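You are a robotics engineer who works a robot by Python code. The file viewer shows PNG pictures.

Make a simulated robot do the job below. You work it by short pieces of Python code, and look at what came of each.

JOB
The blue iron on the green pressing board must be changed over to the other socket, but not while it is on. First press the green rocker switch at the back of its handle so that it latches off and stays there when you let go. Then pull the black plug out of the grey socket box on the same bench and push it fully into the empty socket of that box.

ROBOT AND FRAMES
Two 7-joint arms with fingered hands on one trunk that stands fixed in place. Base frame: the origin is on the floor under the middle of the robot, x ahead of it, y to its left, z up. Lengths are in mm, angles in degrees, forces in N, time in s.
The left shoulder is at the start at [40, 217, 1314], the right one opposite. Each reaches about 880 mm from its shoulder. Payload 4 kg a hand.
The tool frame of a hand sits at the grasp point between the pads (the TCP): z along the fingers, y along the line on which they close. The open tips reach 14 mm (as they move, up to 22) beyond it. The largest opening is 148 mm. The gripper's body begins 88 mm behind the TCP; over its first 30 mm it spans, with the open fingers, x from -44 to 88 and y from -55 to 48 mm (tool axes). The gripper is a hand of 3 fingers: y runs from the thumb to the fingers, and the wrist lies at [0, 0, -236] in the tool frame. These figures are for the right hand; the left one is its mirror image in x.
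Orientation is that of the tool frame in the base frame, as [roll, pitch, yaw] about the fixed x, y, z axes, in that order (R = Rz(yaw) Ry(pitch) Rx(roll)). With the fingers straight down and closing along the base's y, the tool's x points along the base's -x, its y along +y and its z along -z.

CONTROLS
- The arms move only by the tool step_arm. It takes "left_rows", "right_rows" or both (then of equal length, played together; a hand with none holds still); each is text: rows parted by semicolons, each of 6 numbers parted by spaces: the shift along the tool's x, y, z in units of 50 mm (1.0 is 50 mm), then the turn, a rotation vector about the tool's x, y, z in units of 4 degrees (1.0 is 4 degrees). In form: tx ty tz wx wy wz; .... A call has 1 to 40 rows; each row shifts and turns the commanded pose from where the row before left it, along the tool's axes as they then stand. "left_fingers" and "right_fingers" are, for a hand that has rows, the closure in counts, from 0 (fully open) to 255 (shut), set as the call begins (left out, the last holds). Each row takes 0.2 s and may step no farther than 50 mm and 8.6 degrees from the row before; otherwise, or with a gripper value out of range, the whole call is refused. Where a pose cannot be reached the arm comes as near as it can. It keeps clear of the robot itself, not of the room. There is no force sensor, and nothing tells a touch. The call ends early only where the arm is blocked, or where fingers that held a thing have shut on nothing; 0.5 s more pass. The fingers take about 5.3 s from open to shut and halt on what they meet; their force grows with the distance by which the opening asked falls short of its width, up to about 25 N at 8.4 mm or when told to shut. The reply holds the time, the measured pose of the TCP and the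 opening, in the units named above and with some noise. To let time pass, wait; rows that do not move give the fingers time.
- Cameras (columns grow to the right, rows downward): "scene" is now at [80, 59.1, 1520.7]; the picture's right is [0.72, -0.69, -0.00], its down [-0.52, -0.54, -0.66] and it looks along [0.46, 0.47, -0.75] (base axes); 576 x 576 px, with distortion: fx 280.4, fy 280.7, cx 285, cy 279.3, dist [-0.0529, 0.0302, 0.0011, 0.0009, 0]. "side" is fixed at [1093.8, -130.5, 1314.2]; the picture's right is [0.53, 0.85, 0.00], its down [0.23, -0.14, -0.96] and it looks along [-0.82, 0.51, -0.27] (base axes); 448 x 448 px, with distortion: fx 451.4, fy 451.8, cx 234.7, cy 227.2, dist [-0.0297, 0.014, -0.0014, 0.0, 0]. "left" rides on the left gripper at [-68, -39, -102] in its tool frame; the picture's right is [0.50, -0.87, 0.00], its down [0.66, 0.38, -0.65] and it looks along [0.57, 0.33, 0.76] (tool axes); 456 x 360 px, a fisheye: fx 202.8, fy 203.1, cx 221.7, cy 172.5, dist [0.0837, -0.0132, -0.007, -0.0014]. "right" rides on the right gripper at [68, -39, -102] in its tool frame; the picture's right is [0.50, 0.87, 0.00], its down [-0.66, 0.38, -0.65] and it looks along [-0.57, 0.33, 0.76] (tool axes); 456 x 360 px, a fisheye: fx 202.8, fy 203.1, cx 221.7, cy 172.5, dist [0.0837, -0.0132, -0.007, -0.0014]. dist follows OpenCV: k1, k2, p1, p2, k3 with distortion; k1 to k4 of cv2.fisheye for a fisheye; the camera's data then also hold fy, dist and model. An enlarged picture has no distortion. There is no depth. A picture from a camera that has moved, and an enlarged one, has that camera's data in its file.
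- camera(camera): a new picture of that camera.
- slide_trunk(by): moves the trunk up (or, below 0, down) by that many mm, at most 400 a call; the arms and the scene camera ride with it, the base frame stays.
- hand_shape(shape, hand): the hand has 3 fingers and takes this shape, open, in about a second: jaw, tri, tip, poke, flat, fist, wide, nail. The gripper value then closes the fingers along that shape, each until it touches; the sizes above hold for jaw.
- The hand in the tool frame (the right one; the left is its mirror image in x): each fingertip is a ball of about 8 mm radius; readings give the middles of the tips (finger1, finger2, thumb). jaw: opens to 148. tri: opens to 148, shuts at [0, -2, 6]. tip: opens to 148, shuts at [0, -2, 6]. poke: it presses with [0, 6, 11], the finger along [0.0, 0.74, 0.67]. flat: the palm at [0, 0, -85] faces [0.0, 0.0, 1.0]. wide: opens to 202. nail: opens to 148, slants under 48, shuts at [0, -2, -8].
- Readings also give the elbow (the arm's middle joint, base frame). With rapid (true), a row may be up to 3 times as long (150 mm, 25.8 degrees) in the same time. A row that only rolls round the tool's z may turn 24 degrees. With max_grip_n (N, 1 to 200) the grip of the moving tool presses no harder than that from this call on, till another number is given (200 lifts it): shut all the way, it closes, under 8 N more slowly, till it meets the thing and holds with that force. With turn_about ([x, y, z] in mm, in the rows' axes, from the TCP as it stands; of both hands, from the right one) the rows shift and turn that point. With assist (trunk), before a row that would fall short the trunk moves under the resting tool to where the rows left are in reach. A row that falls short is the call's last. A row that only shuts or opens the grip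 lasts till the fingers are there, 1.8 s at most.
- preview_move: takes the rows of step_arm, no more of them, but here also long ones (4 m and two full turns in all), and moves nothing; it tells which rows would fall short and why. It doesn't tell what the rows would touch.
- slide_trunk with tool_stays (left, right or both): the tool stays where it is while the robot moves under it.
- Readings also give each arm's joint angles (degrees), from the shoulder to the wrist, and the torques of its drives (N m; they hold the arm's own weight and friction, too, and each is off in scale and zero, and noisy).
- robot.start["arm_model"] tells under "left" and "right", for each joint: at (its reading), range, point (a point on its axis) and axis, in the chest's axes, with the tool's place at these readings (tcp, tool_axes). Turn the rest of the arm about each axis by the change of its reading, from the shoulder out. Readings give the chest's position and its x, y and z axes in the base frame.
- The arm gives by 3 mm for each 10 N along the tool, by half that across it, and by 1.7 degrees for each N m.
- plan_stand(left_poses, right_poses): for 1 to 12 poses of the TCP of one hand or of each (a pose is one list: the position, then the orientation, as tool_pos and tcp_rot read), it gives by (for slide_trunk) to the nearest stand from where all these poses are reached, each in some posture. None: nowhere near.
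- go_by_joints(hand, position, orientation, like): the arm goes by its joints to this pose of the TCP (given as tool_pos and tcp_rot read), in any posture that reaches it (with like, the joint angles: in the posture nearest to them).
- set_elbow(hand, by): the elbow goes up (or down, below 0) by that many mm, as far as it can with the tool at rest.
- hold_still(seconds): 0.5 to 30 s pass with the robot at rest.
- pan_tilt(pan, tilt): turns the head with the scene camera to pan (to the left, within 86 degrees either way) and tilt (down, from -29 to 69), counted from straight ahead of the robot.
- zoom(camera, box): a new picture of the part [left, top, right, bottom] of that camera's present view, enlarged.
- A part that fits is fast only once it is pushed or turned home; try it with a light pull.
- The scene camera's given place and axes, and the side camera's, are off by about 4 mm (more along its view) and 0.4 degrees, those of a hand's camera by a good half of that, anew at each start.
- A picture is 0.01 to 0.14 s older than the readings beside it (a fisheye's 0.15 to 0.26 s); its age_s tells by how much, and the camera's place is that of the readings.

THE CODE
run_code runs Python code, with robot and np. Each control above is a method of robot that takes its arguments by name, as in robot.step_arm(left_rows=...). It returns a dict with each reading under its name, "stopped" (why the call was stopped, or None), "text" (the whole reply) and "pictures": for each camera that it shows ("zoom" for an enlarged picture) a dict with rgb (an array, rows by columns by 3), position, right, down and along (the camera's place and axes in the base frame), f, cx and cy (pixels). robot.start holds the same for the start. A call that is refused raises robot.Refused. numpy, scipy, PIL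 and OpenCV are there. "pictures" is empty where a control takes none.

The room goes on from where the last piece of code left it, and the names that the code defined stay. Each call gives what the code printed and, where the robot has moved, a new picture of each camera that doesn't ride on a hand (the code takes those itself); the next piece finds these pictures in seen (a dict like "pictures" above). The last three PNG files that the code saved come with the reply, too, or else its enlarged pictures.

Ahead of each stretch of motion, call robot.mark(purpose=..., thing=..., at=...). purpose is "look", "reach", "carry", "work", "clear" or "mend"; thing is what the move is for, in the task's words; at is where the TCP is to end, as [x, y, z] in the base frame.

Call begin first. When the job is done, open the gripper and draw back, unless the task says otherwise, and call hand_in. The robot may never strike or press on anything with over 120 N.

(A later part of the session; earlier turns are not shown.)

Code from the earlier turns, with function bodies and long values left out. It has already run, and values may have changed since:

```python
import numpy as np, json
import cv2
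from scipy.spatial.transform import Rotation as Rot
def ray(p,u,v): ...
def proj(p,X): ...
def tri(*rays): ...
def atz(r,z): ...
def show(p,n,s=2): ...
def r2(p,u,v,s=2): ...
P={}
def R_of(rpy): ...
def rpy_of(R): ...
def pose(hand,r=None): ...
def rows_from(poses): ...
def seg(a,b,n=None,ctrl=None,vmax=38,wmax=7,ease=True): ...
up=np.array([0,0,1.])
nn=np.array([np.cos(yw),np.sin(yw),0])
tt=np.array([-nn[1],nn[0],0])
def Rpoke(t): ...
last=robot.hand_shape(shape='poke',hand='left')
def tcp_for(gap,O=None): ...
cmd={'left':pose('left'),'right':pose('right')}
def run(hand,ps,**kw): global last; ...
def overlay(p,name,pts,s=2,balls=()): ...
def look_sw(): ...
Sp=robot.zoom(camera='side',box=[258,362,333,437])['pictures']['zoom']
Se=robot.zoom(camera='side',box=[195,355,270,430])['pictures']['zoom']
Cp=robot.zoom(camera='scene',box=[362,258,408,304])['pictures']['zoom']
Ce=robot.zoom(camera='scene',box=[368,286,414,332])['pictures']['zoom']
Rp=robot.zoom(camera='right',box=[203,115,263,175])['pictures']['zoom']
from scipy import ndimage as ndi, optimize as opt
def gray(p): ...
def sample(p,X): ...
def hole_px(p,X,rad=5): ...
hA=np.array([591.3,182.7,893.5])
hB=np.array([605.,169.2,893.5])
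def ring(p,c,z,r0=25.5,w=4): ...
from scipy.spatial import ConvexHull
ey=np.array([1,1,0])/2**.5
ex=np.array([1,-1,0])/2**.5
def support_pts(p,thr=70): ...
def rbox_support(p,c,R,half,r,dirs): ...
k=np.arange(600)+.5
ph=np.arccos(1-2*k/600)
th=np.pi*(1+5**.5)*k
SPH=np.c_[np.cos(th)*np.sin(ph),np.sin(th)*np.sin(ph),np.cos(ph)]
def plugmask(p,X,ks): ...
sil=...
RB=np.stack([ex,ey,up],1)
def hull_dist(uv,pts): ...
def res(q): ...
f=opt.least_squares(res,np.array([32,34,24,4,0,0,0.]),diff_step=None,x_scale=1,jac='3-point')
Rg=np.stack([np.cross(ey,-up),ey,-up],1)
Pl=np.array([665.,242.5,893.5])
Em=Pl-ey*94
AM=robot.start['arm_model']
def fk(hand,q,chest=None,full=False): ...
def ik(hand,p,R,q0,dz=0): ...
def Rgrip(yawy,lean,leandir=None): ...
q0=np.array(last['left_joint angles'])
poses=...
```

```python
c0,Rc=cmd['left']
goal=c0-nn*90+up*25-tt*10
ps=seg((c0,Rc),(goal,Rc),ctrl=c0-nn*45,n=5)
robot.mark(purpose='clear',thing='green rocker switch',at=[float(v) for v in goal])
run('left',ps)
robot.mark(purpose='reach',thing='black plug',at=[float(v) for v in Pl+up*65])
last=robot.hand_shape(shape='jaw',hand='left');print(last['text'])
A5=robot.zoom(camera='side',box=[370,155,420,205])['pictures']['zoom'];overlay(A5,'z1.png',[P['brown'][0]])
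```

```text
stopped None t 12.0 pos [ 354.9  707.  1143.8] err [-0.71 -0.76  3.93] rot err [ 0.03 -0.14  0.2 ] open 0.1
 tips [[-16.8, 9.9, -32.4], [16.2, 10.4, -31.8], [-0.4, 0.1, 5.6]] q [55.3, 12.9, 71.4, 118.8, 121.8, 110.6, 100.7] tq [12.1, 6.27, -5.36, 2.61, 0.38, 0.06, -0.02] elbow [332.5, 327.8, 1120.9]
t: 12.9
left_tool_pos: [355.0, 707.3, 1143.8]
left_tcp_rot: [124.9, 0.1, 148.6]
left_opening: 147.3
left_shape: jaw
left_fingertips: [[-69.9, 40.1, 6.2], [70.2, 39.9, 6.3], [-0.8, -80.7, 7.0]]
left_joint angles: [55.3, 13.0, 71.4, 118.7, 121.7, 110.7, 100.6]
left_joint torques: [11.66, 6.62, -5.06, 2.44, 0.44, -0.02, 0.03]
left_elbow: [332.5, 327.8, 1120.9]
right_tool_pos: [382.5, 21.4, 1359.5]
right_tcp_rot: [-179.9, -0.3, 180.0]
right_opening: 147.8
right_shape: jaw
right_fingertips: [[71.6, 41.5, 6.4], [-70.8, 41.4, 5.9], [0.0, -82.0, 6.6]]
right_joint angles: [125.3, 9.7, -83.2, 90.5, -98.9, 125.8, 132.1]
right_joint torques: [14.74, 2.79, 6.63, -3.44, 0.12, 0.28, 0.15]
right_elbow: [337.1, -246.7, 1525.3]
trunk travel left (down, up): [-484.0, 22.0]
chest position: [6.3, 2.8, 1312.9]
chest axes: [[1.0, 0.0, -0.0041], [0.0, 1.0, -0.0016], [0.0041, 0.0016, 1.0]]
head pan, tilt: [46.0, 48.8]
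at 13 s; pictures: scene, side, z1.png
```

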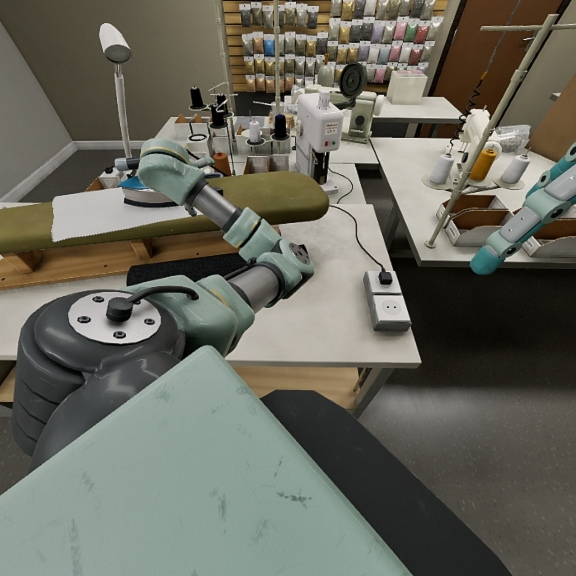

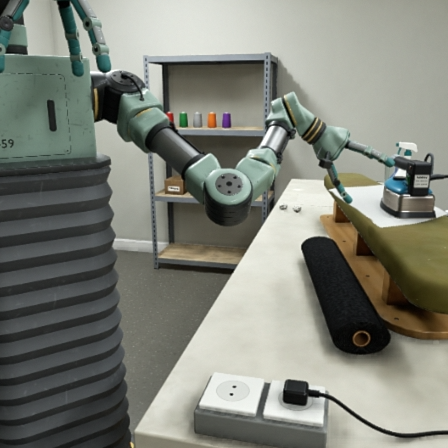

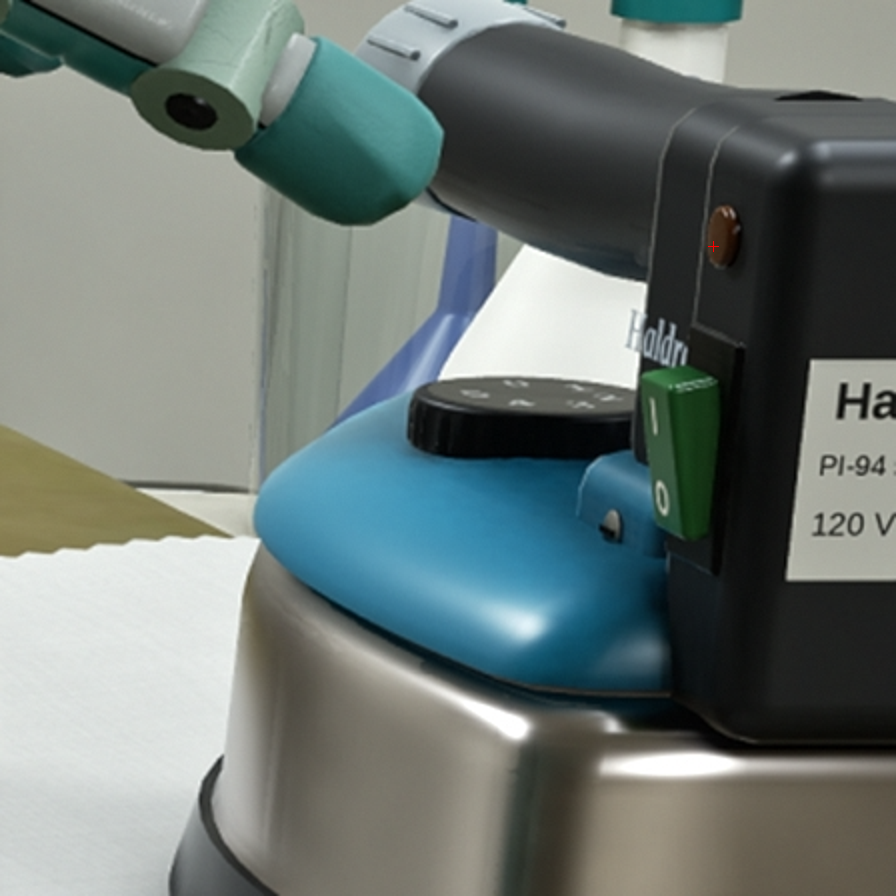

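```python
for yawy in (45,):
  for ld in (0,20,45):
    for lean in (3,4,5,6,7,8):
      R=Rgrip(yawy,lean,ld)
      poses=[[float(v) for v in [*(X+up*h+ey*3),*rpy_of(R)]] for X in (Pl,Em) for h in (12,60)]
      w=Pl+ey*3+up*18-R[:,2]*236
      print(yawy,ld,lean,robot.plan_stand(left_poses=poses)['text'],np.linalg.norm((w-np.array([41.5,217.4,0]))[:2]).round(0))
Rg=Rgrip(45,7,20)
goal=Pl+up*(60+130)
ps=seg(cmd['left'],(goal,Rg),ctrl=np.array([440,420,1150.]))
print(len(ps),robot.preview_move(left_rows=rows_from(ps))['text'])
```

```text
45 0 3 by: None 614.0
45 0 4 by: None 610.0
45 0 5 by: -100.0 606.0
45 0 6 by: -100.0 602.0
45 0 7 by: -100.0 597.0
45 0 8 by: -100.0 593.0
45 20 3 by: None 614.0
45 20 4 by: None 611.0
45 20 5 by: -100.0 607.0
45 20 6 by: -100.0 603.0
45 20 7 by: -100.0 599.0
45 20 8 by: -100.0 595.0
45 45 3 by: None 617.0
45 45 4 by: None 614.0
45 45 5 by: None 611.0
45 45 6 by: None 608.0
45 45 7 by: -100.0 605.0
45 45 8 by: -100.0 602.0
23 every row is in reach
left fingertips at the last pose, as now bent (base frame): [[742.0, 223.0, 1088.0], [644.0, 321.0, 1081.0], [609.0, 186.0, 1070.0]]
at 13 s; pictures: scene, side
```

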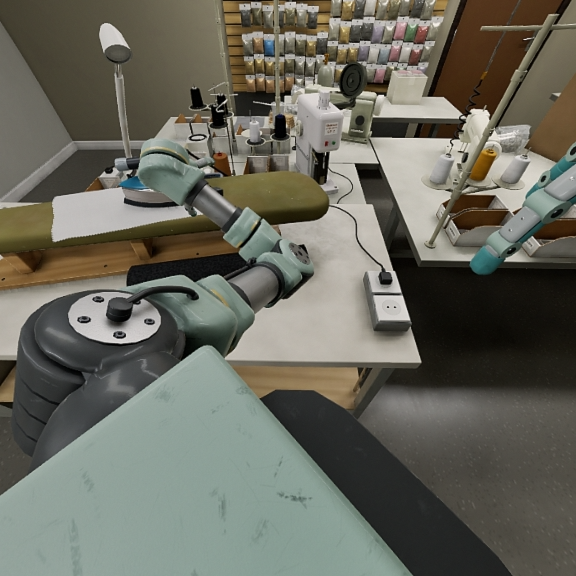

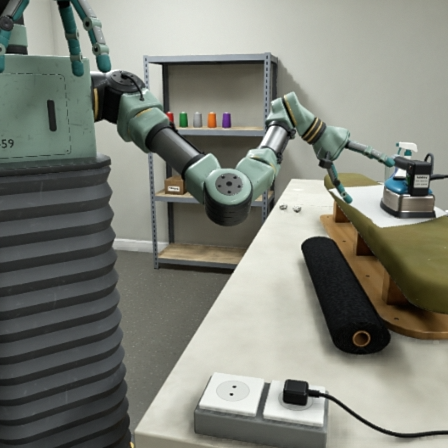

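```python
Rg=Rgrip(45,6,20)
goal=Pl+ey*2+up*(58+130)
ps=seg(pose('left'),(goal,Rg),ctrl=np.array([440,420,1150.]))
pv=robot.preview_move(left_rows=rows_from(ps))['text'];print(pv)
assert 'every row is in reach' in pv
robot.mark(purpose='reach',thing='black plug',at=[float(v) for v in goal-up*130])
run('left',ps,left_fingers=145)
if last['stopped'] is None and np.linalg.norm(pose('left')[0]-goal)<10:
    last=robot.slide_trunk(by=-130);print(last['text'])
    cmd['left']=(goal-up*130,Rg)
L3=robot.camera(camera='left')['pictures']['left'];show(L3,'z1.png')
```

```text
every row is in reach
left fingertips at the last pose, as now bent (base frame): [[742.0, 223.0, 1081.0], [645.0, 322.0, 1075.0], [609.0, 187.0, 1065.0]]
stopped None t 18.1 pos [ 665.7  241.6 1080.4] err [-0.71 -2.31 -1.1 ] rot err [ 0.35 -0.02  0.03] open 62.8
 tips [[-34.0, 20.2, 5.8], [34.4, 20.5, 5.5], [-0.4, -40.3, 6.0]] q [71.3, -13.8, 37.7, 56.7, 82.6, 138.5, 148.5] tq [19.71, -0.47, -3.7, 3.64, 0.05, 0.01, 0.04] elbow [386.0, 147.5, 1221.5]
t: 20.3
left_tool_pos: [665.6, 242.0, 950.0]
left_tcp_rot: [174.3, 2.3, 134.8]
left_opening: 62.8
left_shape: jaw
left_fingertips: [[-34.0, 20.2, 5.8], [34.4, 20.5, 5.5], [-0.4, -40.3, 6.0]]
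left_joint angles: [71.5, -13.9, 38.1, 56.4, 82.5, 138.1, 148.7]
left_joint torques: [19.56, 0.09, -3.61, 3.58, 0.08, -0.02, 0.06]
left_elbow: [387.5, 149.2, 1094.0]
right_tool_pos: [382.3, 19.7, 1228.1]
right_tcp_rot: [180.0, -0.2, 180.0]
right_opening: 147.8
right_shape: jaw
right_fingertips: [[71.6, 41.5, 6.4], [-70.8, 41.4, 5.9], [0.0, -82.0, 6.6]]
right_joint angles: [125.4, 9.6, -83.1, 90.4, -98.9, 125.9, 132.1]
right_joint torques: [14.04, 2.9, 6.83, -3.11, 0.03, 0.14, 0.18]
right_elbow: [335.7, -249.4, 1400.7]
trunk travel left (down, up): [-354.0, 152.0]
chest position: [4.8, 0.2, 1181.2]
chest axes: [[1.0, 0.0, -0.0048], [0.0, 1.0, -0.0002], [0.0048, 0.0002, 1.0]]
head pan, tilt: [46.0, 48.8]
at 20 s; pictures: scene, side, z1.png
```

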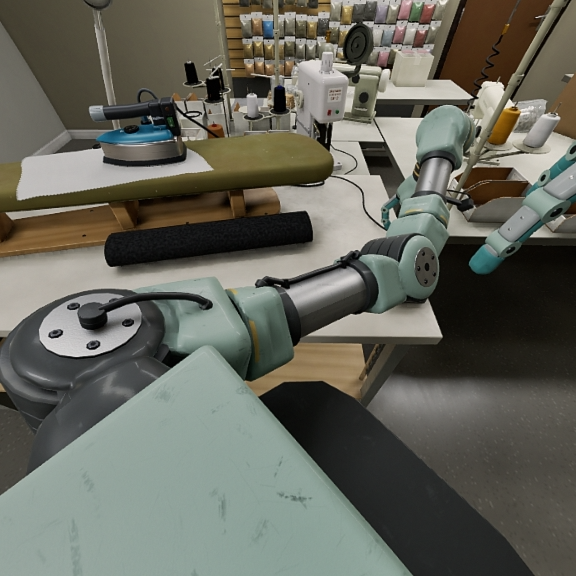

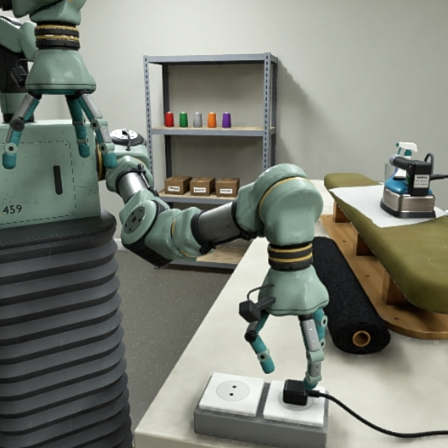

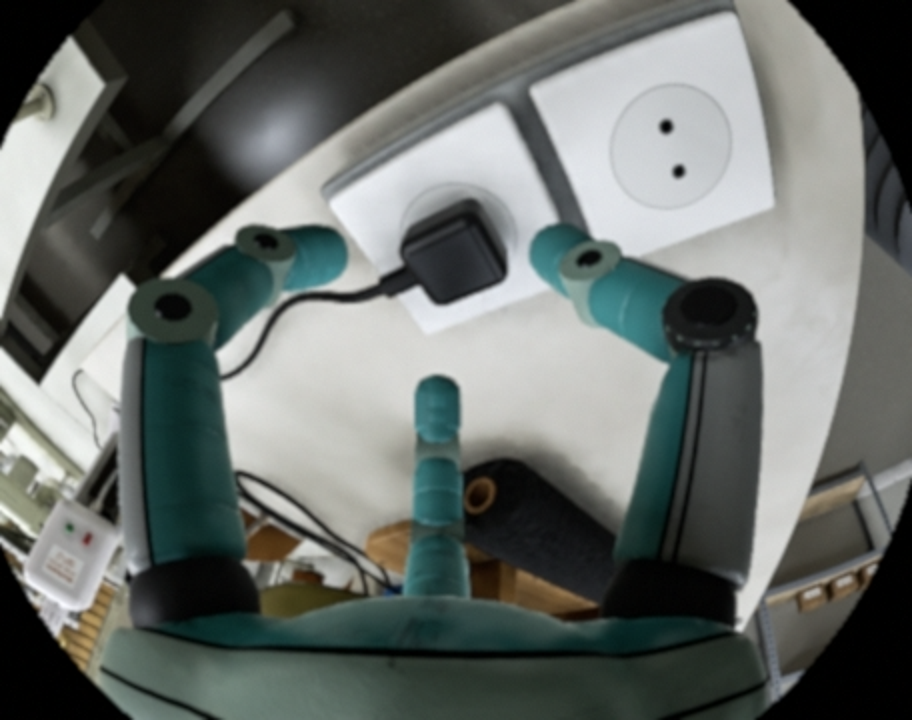

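```python
def tips_world(hand='left'):
    p_,R_=pose(hand);return [p_+R_@np.array(t) for t in last[hand+'_fingertips']]
La=robot.zoom(camera='left',box=[140,70,300,230])['pictures']['zoom']
Lb=robot.zoom(camera='left',box=[295,32,377,114])['pictures']['zoom']
Sa=robot.zoom(camera='side',box=[240,320,340,420])['pictures']['zoom']
Ra=robot.zoom(camera='right',box=[200,150,290,240])['pictures']['zoom']
for z in (889,891,893.5,896):
    e=ring(Lb,Em,z,r0=25,w=6);f=ring(La,Pl,z,r0=25,w=6);d=f[0]-e[0]
    a,b=[atz(ray(Lb,*hole_px(Lb,h)),z) for h in (hA,hB)]
    print(z,e,f,np.linalg.norm(d).round(2),np.degrees(np.arctan2(d[1],d[0])).round(2),a,b,np.linalg.norm(a-b).round(2))
for p,n in zip([La,Sa,Ra],'123'): overlay(p,f'z{n}.png',[Pl+up*23.8,hA,hB],balls=[(t,8) for t in tips_world()])
```

```text
889 (array([598.34, 176.14, 889.  ]), np.float64(25.423137009441596), 90) (array([666.67, 243.97, 889.  ]), np.float64(25.466220092679624), 48) 96.28 44.79 [591.51 183.   889.  ] [605.2  169.21 889.  ] 19.43
891 (array([599.33, 175.97, 891.  ]), np.float64(25.105312342624135), 90) (array([666.8 , 242.96, 891.  ]), np.float64(25.148027765710875), 48) 95.07 44.79 [592.59 182.75 891.  ] [606.1  169.13 891.  ] 19.19
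893.5 (array([600.56, 175.77, 893.5 ]), np.float64(24.7044095621439), 90) (array([666.95, 241.69, 893.5 ]), np.float64(24.751941331059573), 48) 93.56 44.8 [593.93 182.43 893.5 ] [607.23 169.02 893.5 ] 18.88
896 (array([601.79, 175.55, 896.  ]), np.float64(24.305834286730303), 90) (array([667.11, 240.42, 896.  ]), np.float64(24.359457507194413), 47) 92.06 44.8 [595.27 182.11 896.  ] [608.35 168.92 896.  ] 18.58
at 20 s; pictures: z1.png, z2.png, z3.png
```

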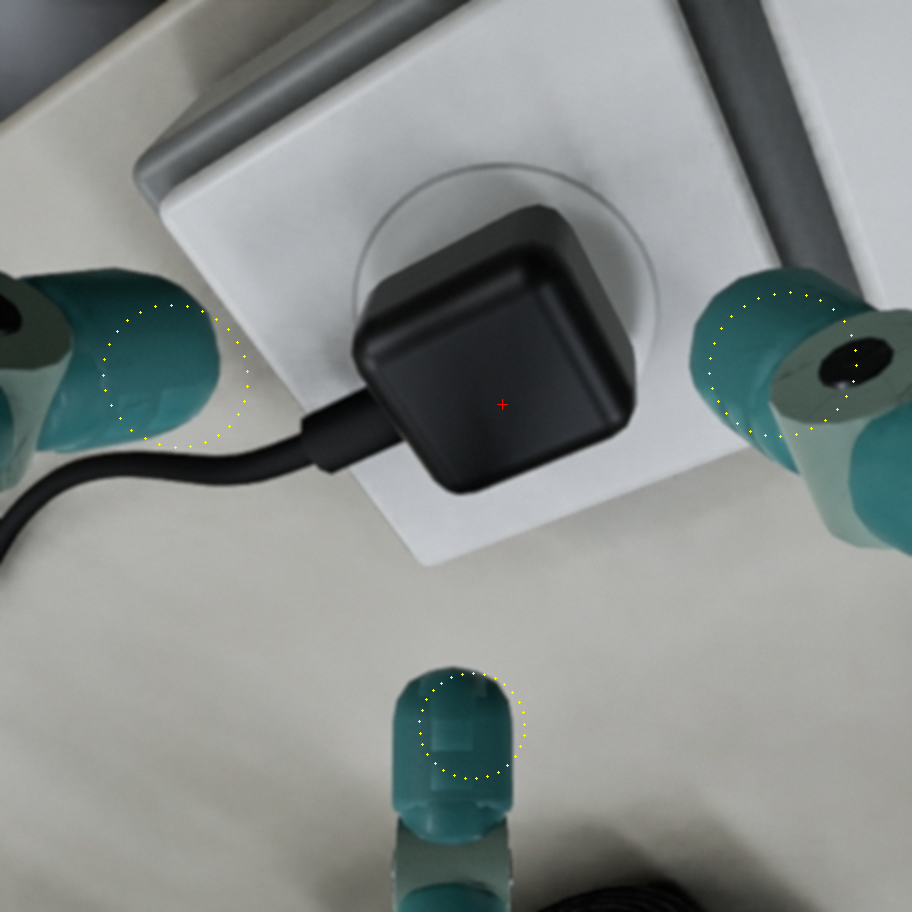

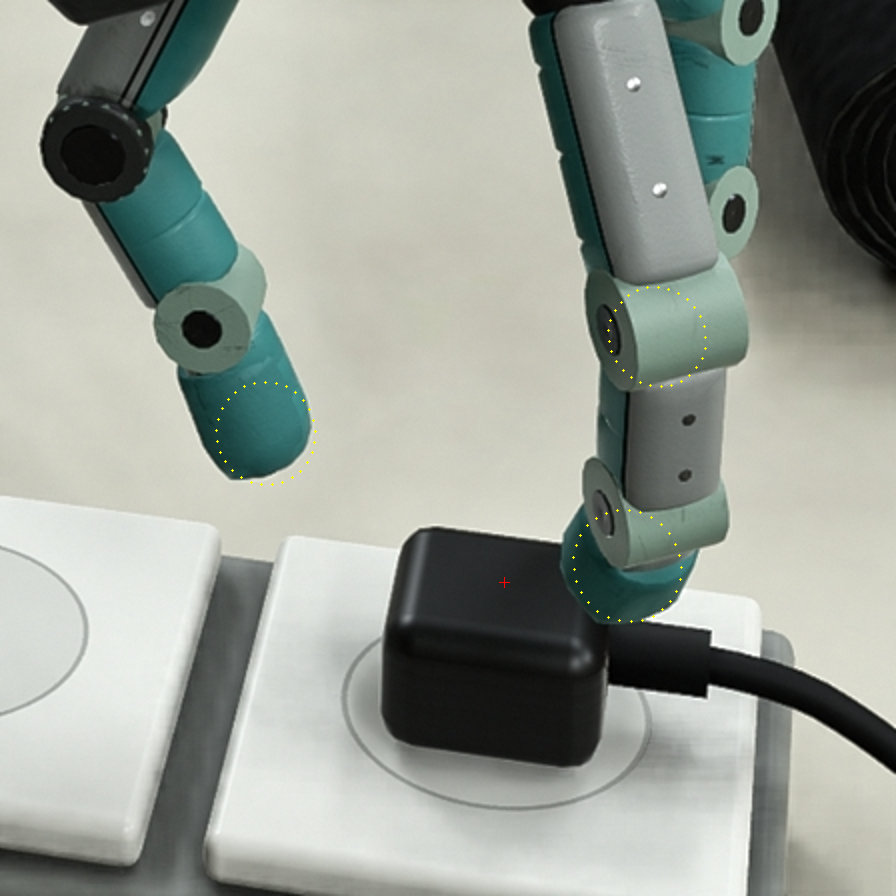

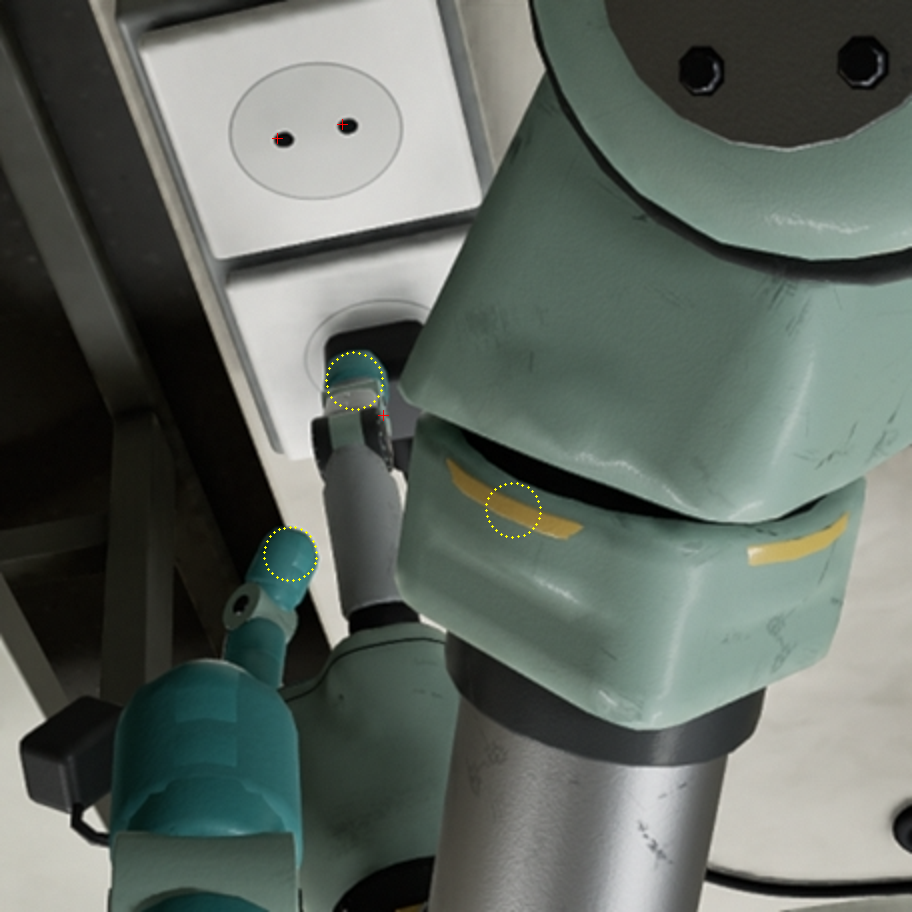

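```python
Pl=np.array([664.0,243.0,893.7]);Em=Pl-ey*94
G=Pl+ey*2.3+up*13-Rg[:,2]*6
def rel(target,hand='left',**kw):
    return seg(pose(hand),target,**kw)
ps=rel((G,Rg),n=5)
pv=robot.preview_move(left_rows=rows_from(ps))['text'];print(pv)
assert 'every row is in reach' in pv
robot.mark(purpose='reach',thing='black plug',at=[float(v) for v in G])
run('left',ps,left_fingers=163)
CAMFIX=np.array([2.64,-1.84,-1.17])
def Lzoom(box):
    p=robot.zoom(camera='left',box=box)['pictures']['zoom'];p['position']=p['position']+pose('left')[1]@CAMFIX;return p
def look_plug(sbox=[250,345,340,435],rbox=[200,150,290,240]):
    La=Lzoom([140,85,300,245])
    Sa=robot.zoom(camera='side',box=sbox)['pictures']['zoom']
    Ra=robot.zoom(camera='right',box=rbox)['pictures']['zoom']
    for p,n in zip([La,Sa,Ra],'123'): overlay(p,f'z{n}.png',[],balls=[(t,8) for t in tips_world()])
    return La,Sa,Ra
V1=look_plug();print(ring(V1[0],Pl,893.7,r0=24.85,w=3))
```

```text
every row is in reach
left fingertips at the last pose, as now bent (base frame): [[703.0, 236.0, 908.0], [655.0, 284.0, 905.0], [636.0, 218.0, 901.0]]
stopped None t 22.3 pos [663.5 245.4 911. ] err [-1.54  0.99 -1.67] rot err [-0.29  0.05 -0.19] open 52.6
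 tips [[-30.3, 16.6, 5.7], [29.9, 17.8, 6.5], [-0.7, -33.5, 6.4]] q [68.0, -13.4, 38.5, 56.3, 88.6, 132.4, 152.9] tq [19.38, -1.09, -3.29, 4.11, -0.08, 0.14, -0.02] elbow [383.4, 150.5, 1071.5]
(array([663.21, 242.16, 893.7 ]), np.float64(24.6019429942771), 45)
at 22 s; pictures: scene, side, z1.png, z2.png, z3.png
```

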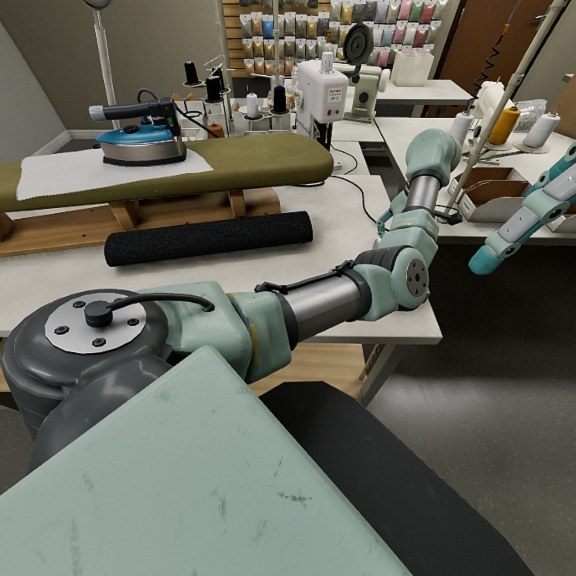

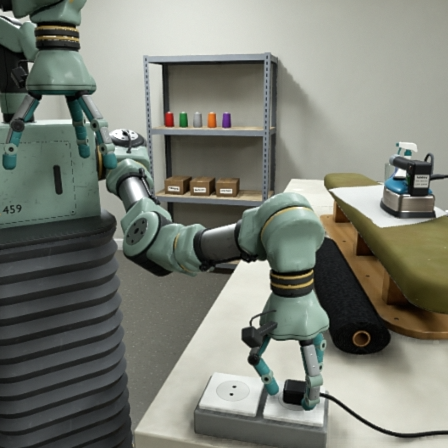

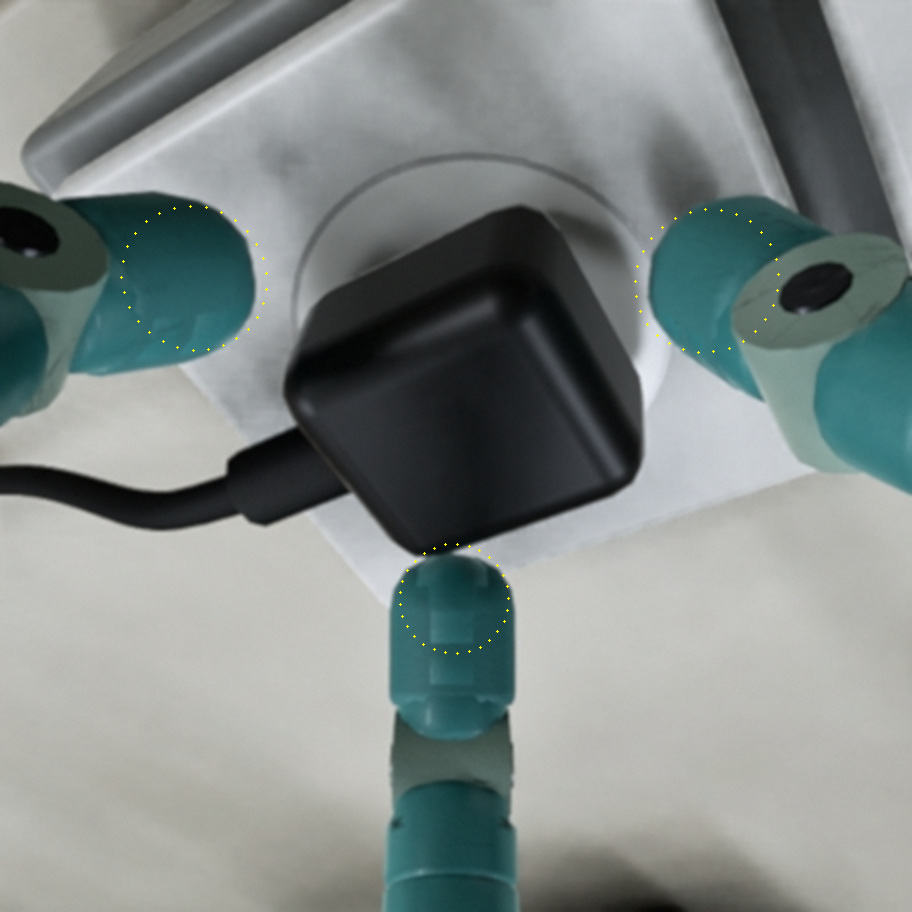

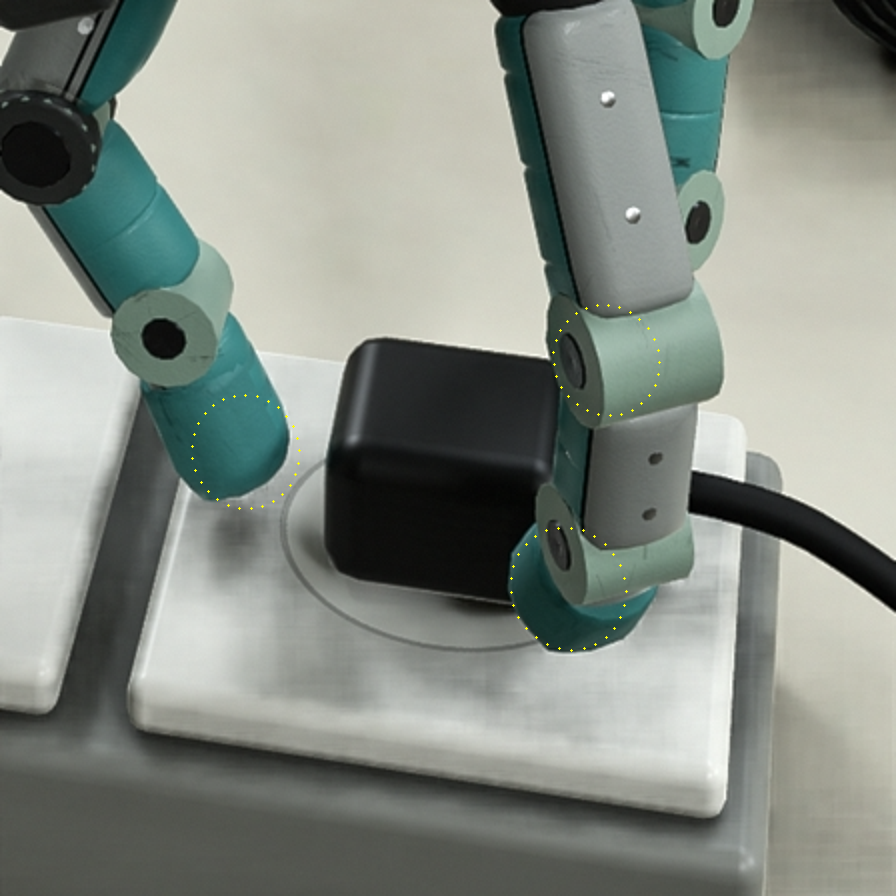

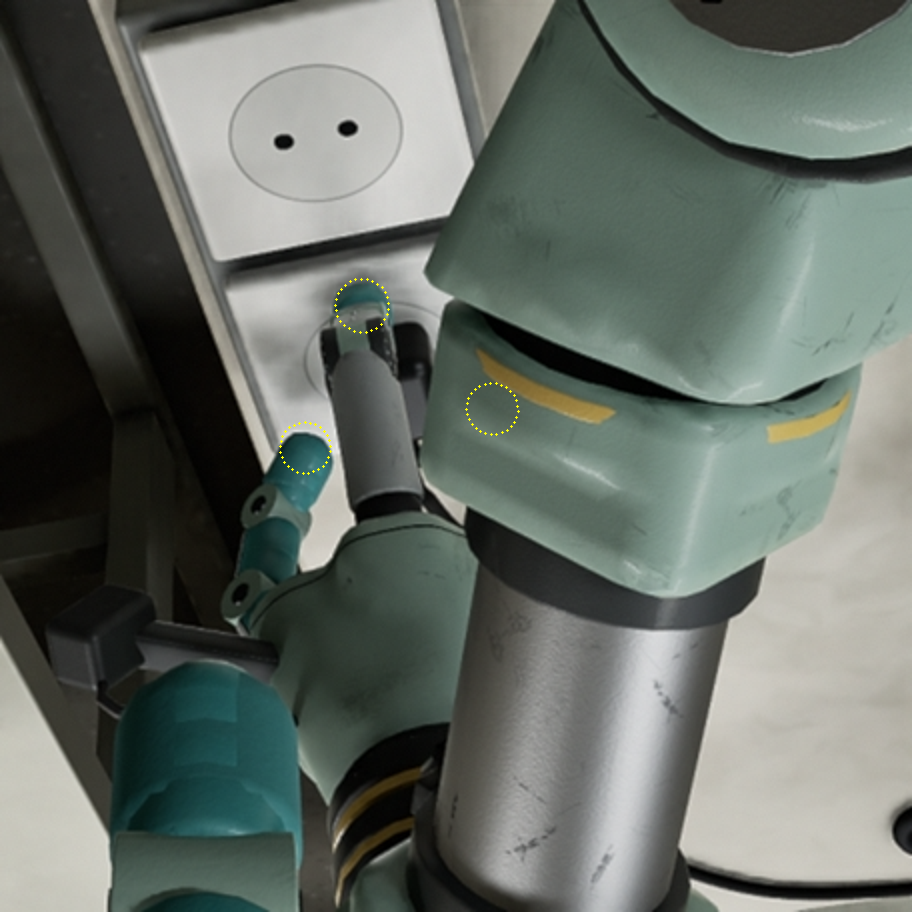

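```python
def nudge(d,n=3,w=None,ease=False,**kw):
    p_,R_=pose('left');R2=R_ if w is None else Rot.from_rotvec(np.radians(w)).as_matrix()@R_
    ps=seg((p_,R_),(p_+d,R2),n=n,ease=ease);return run('left',ps,**kw)
robot.mark(purpose='reach',thing='black plug',at=[float(v) for v in G])
nudge(ex*1.0,n=6,left_fingers=255)
V2=look_plug();print(ring(V2[0],Pl,893.7,r0=24.85,w=3))
```

```text
stopped None t 24.6 pos [663.4 244.2 909.8] err [-0.81 -0.49 -1.2 ] rot err [-0.21  0.07  0.09] open 35.4
 tips [[-22.0, 11.7, 5.4], [21.9, 12.3, 4.3], [0.0, -23.0, 5.1]] q [68.1, -13.3, 38.5, 55.8, 88.8, 132.3, 153.3] tq [22.83, 1.18, -4.02, 4.9, 0.1, -0.66, 0.09] elbow [384.8, 150.3, 1070.2]
(array([663.93, 242.45, 893.7 ]), np.float64(24.720546996498815), 33)
at 25 s; pictures: scene, side, z1.png, z2.png, z3.png
```

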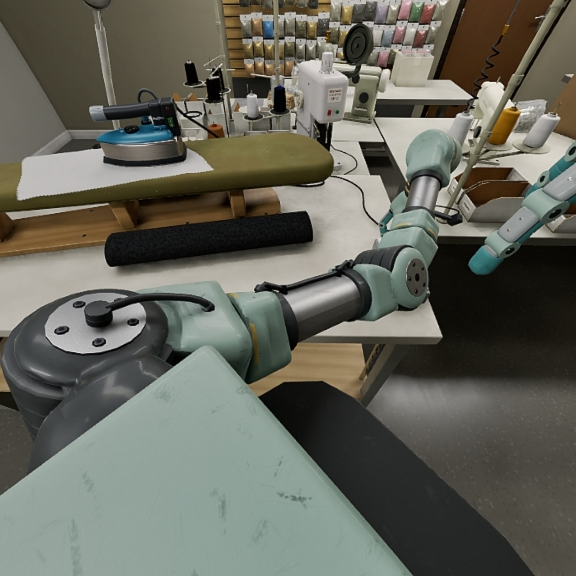

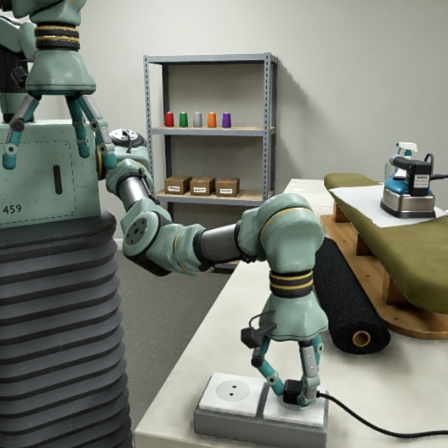

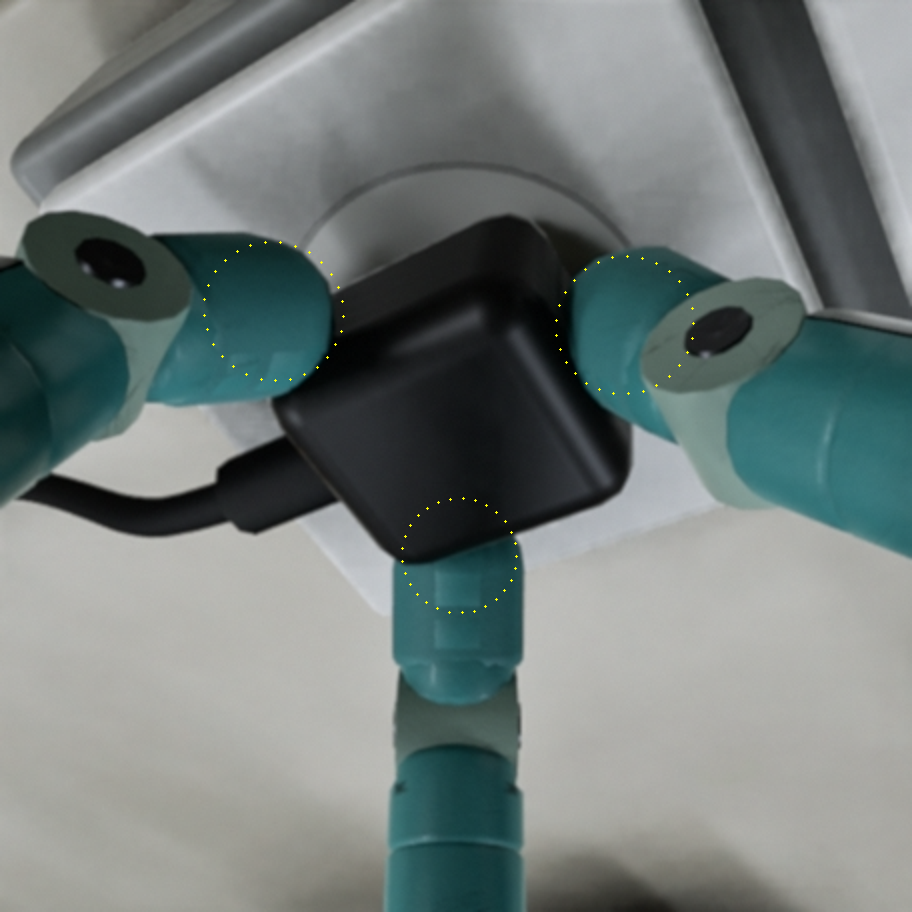

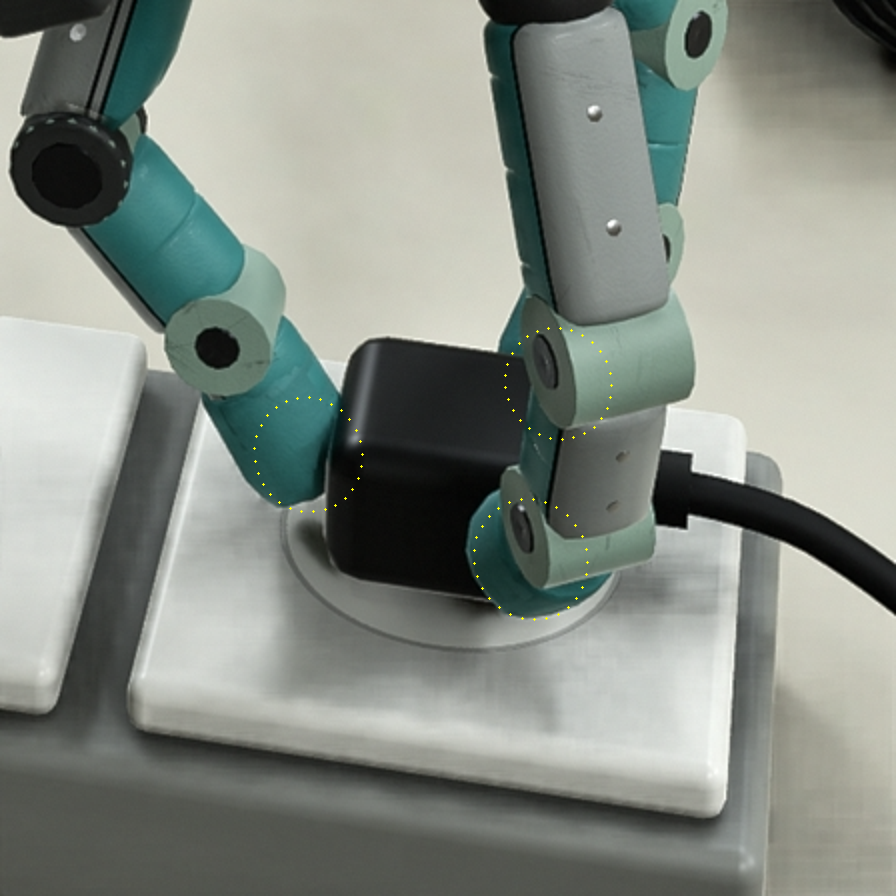

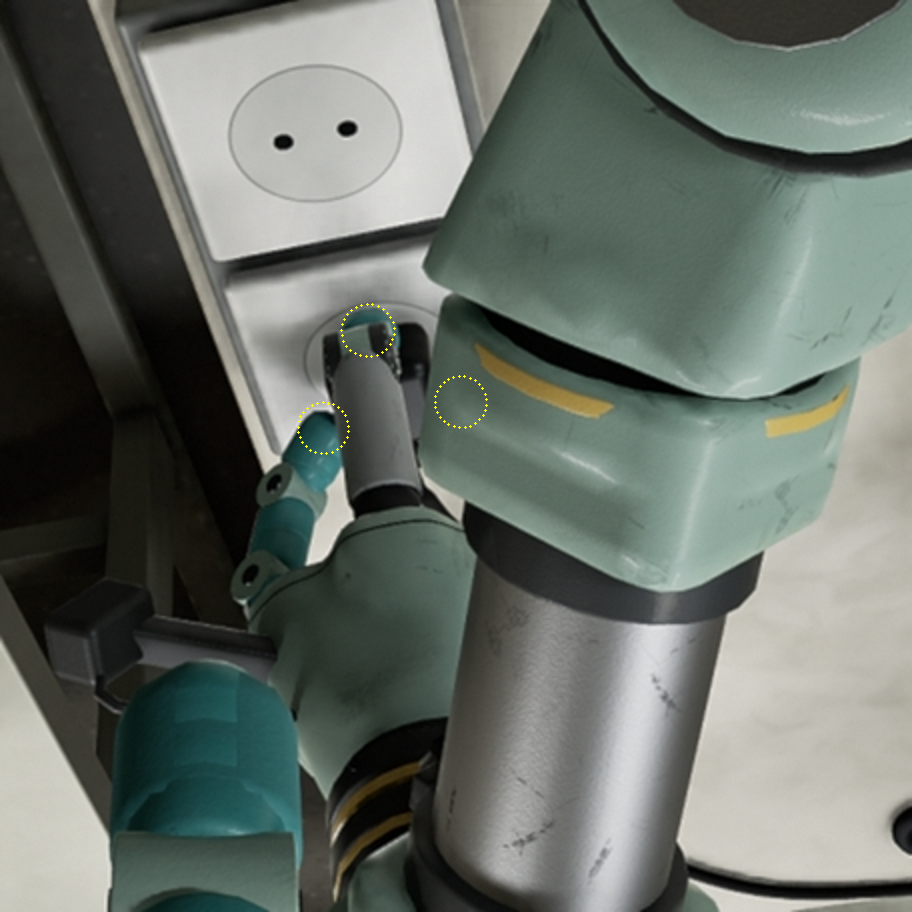

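```python
REFwide=Lzoom([110,20,330,240]);REFpose=pose('left');REFe=Lzoom([290,10,410,130])
robot.mark(purpose='work',thing='black plug',at=[float(v) for v in REFpose[0]+up*34])
nudge(up*12,n=5)
V3=look_plug()
```

```text
stopped None t 26.2 pos [664.1 245.5 914.8] err [ 0.7  1.3 -7. ] rot err [-0.07  0.35 -0.01] open 34.8
 tips [[-22.0, 11.7, 5.4], [21.9, 12.3, 4.3], [0.0, -23.0, 5.1]] q [68.4, -13.6, 38.7, 56.6, 87.2, 133.9, 151.7] tq [30.7, 0.43, -6.61, 7.95, -0.17, -0.48, 0.04] elbow [383.8, 152.1, 1071.0]
at 26 s; pictures: scene, side, z1.png, z2.png, z3.png
```

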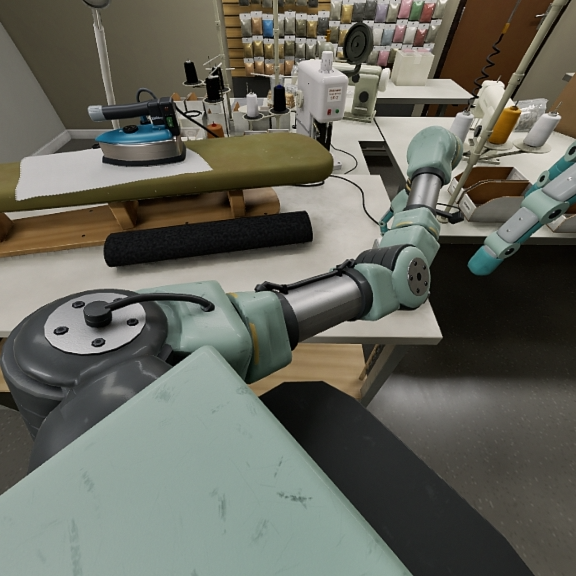

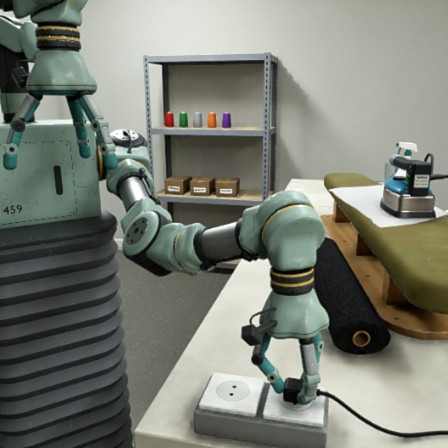

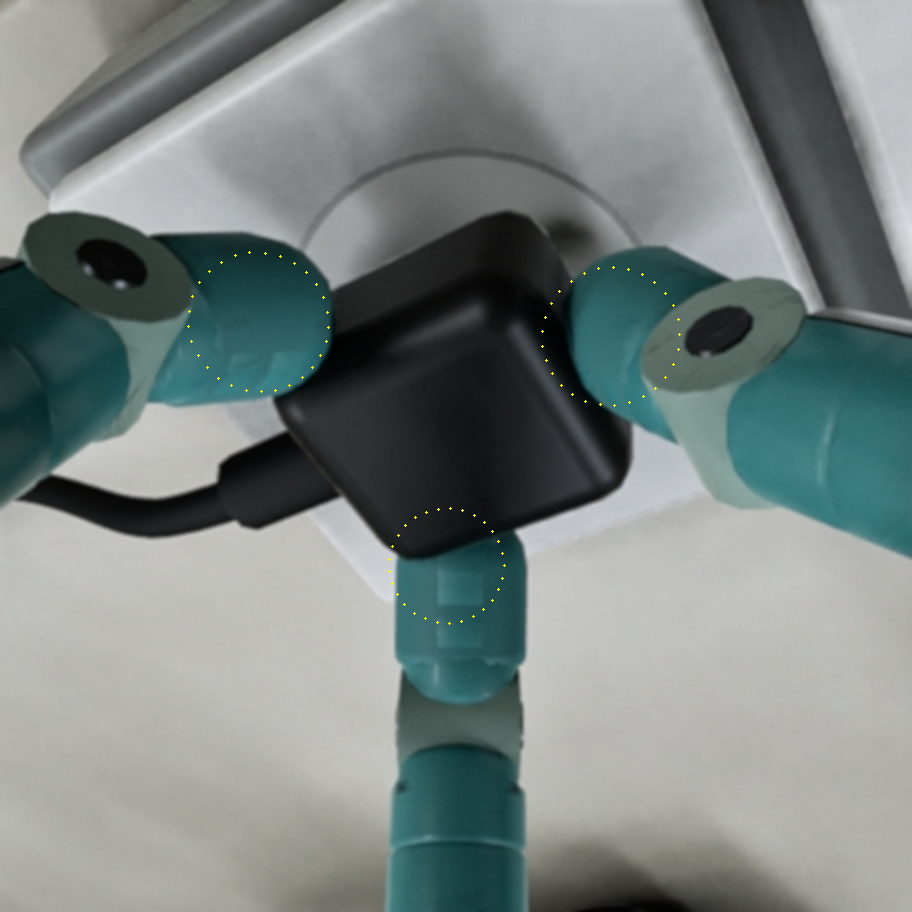

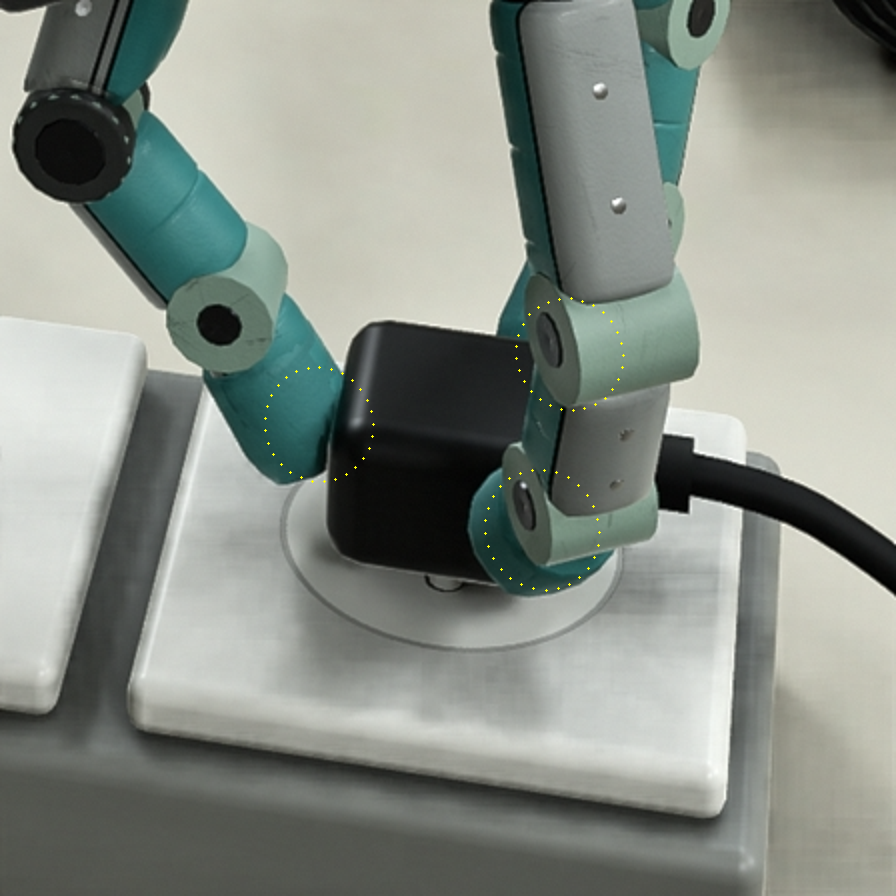

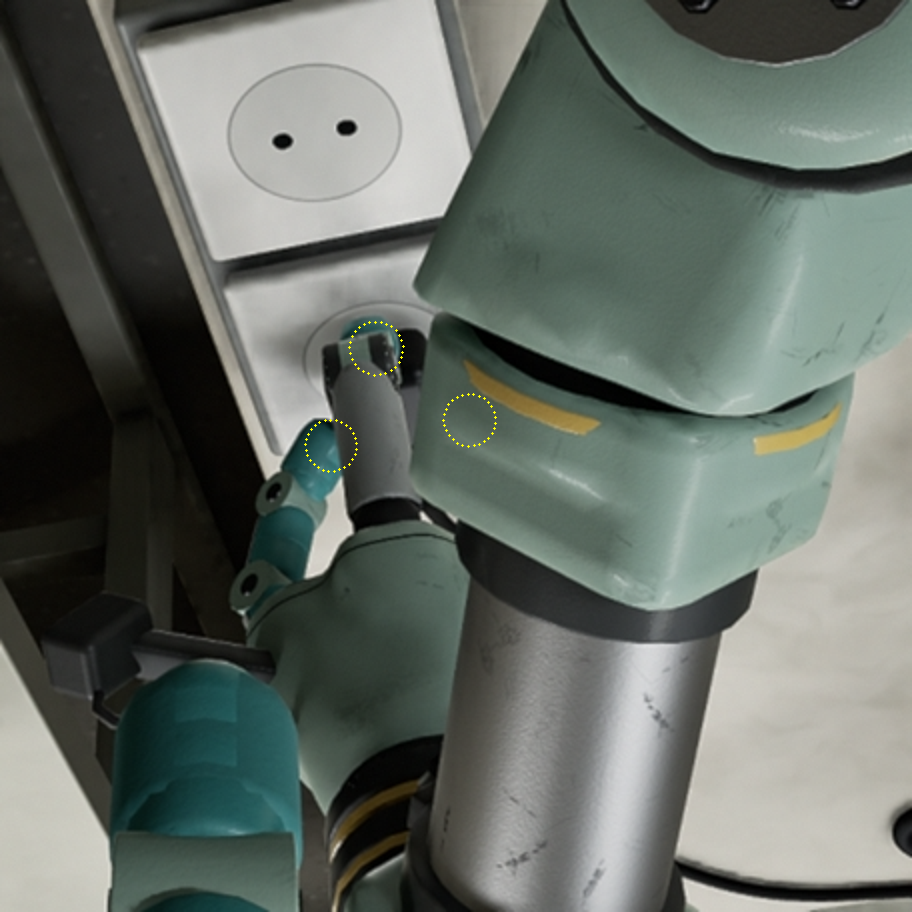

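```python
robot.mark(purpose='work',thing='black plug',at=[float(v) for v in REFpose[0]+up*36])
nudge(up*24,n=7)
V4=look_plug()
```

```text
stopped None t 28.0 pos [664.8 244.2 946.5] err [ 0.7 -1.3  7.7] rot err [ 0.07 -0.49  0.02] open 34.8
 tips [[-22.0, 13.2, 4.8], [21.4, 12.4, 4.9], [0.9, -22.2, 4.8]] q [71.4, -13.8, 38.9, 56.7, 82.7, 138.0, 148.3] tq [20.73, -1.0, -3.54, 3.57, -0.05, 0.14, -0.03] elbow [388.0, 149.0, 1089.7]
at 28 s; pictures: scene, side, z1.png, z2.png, z3.png
```

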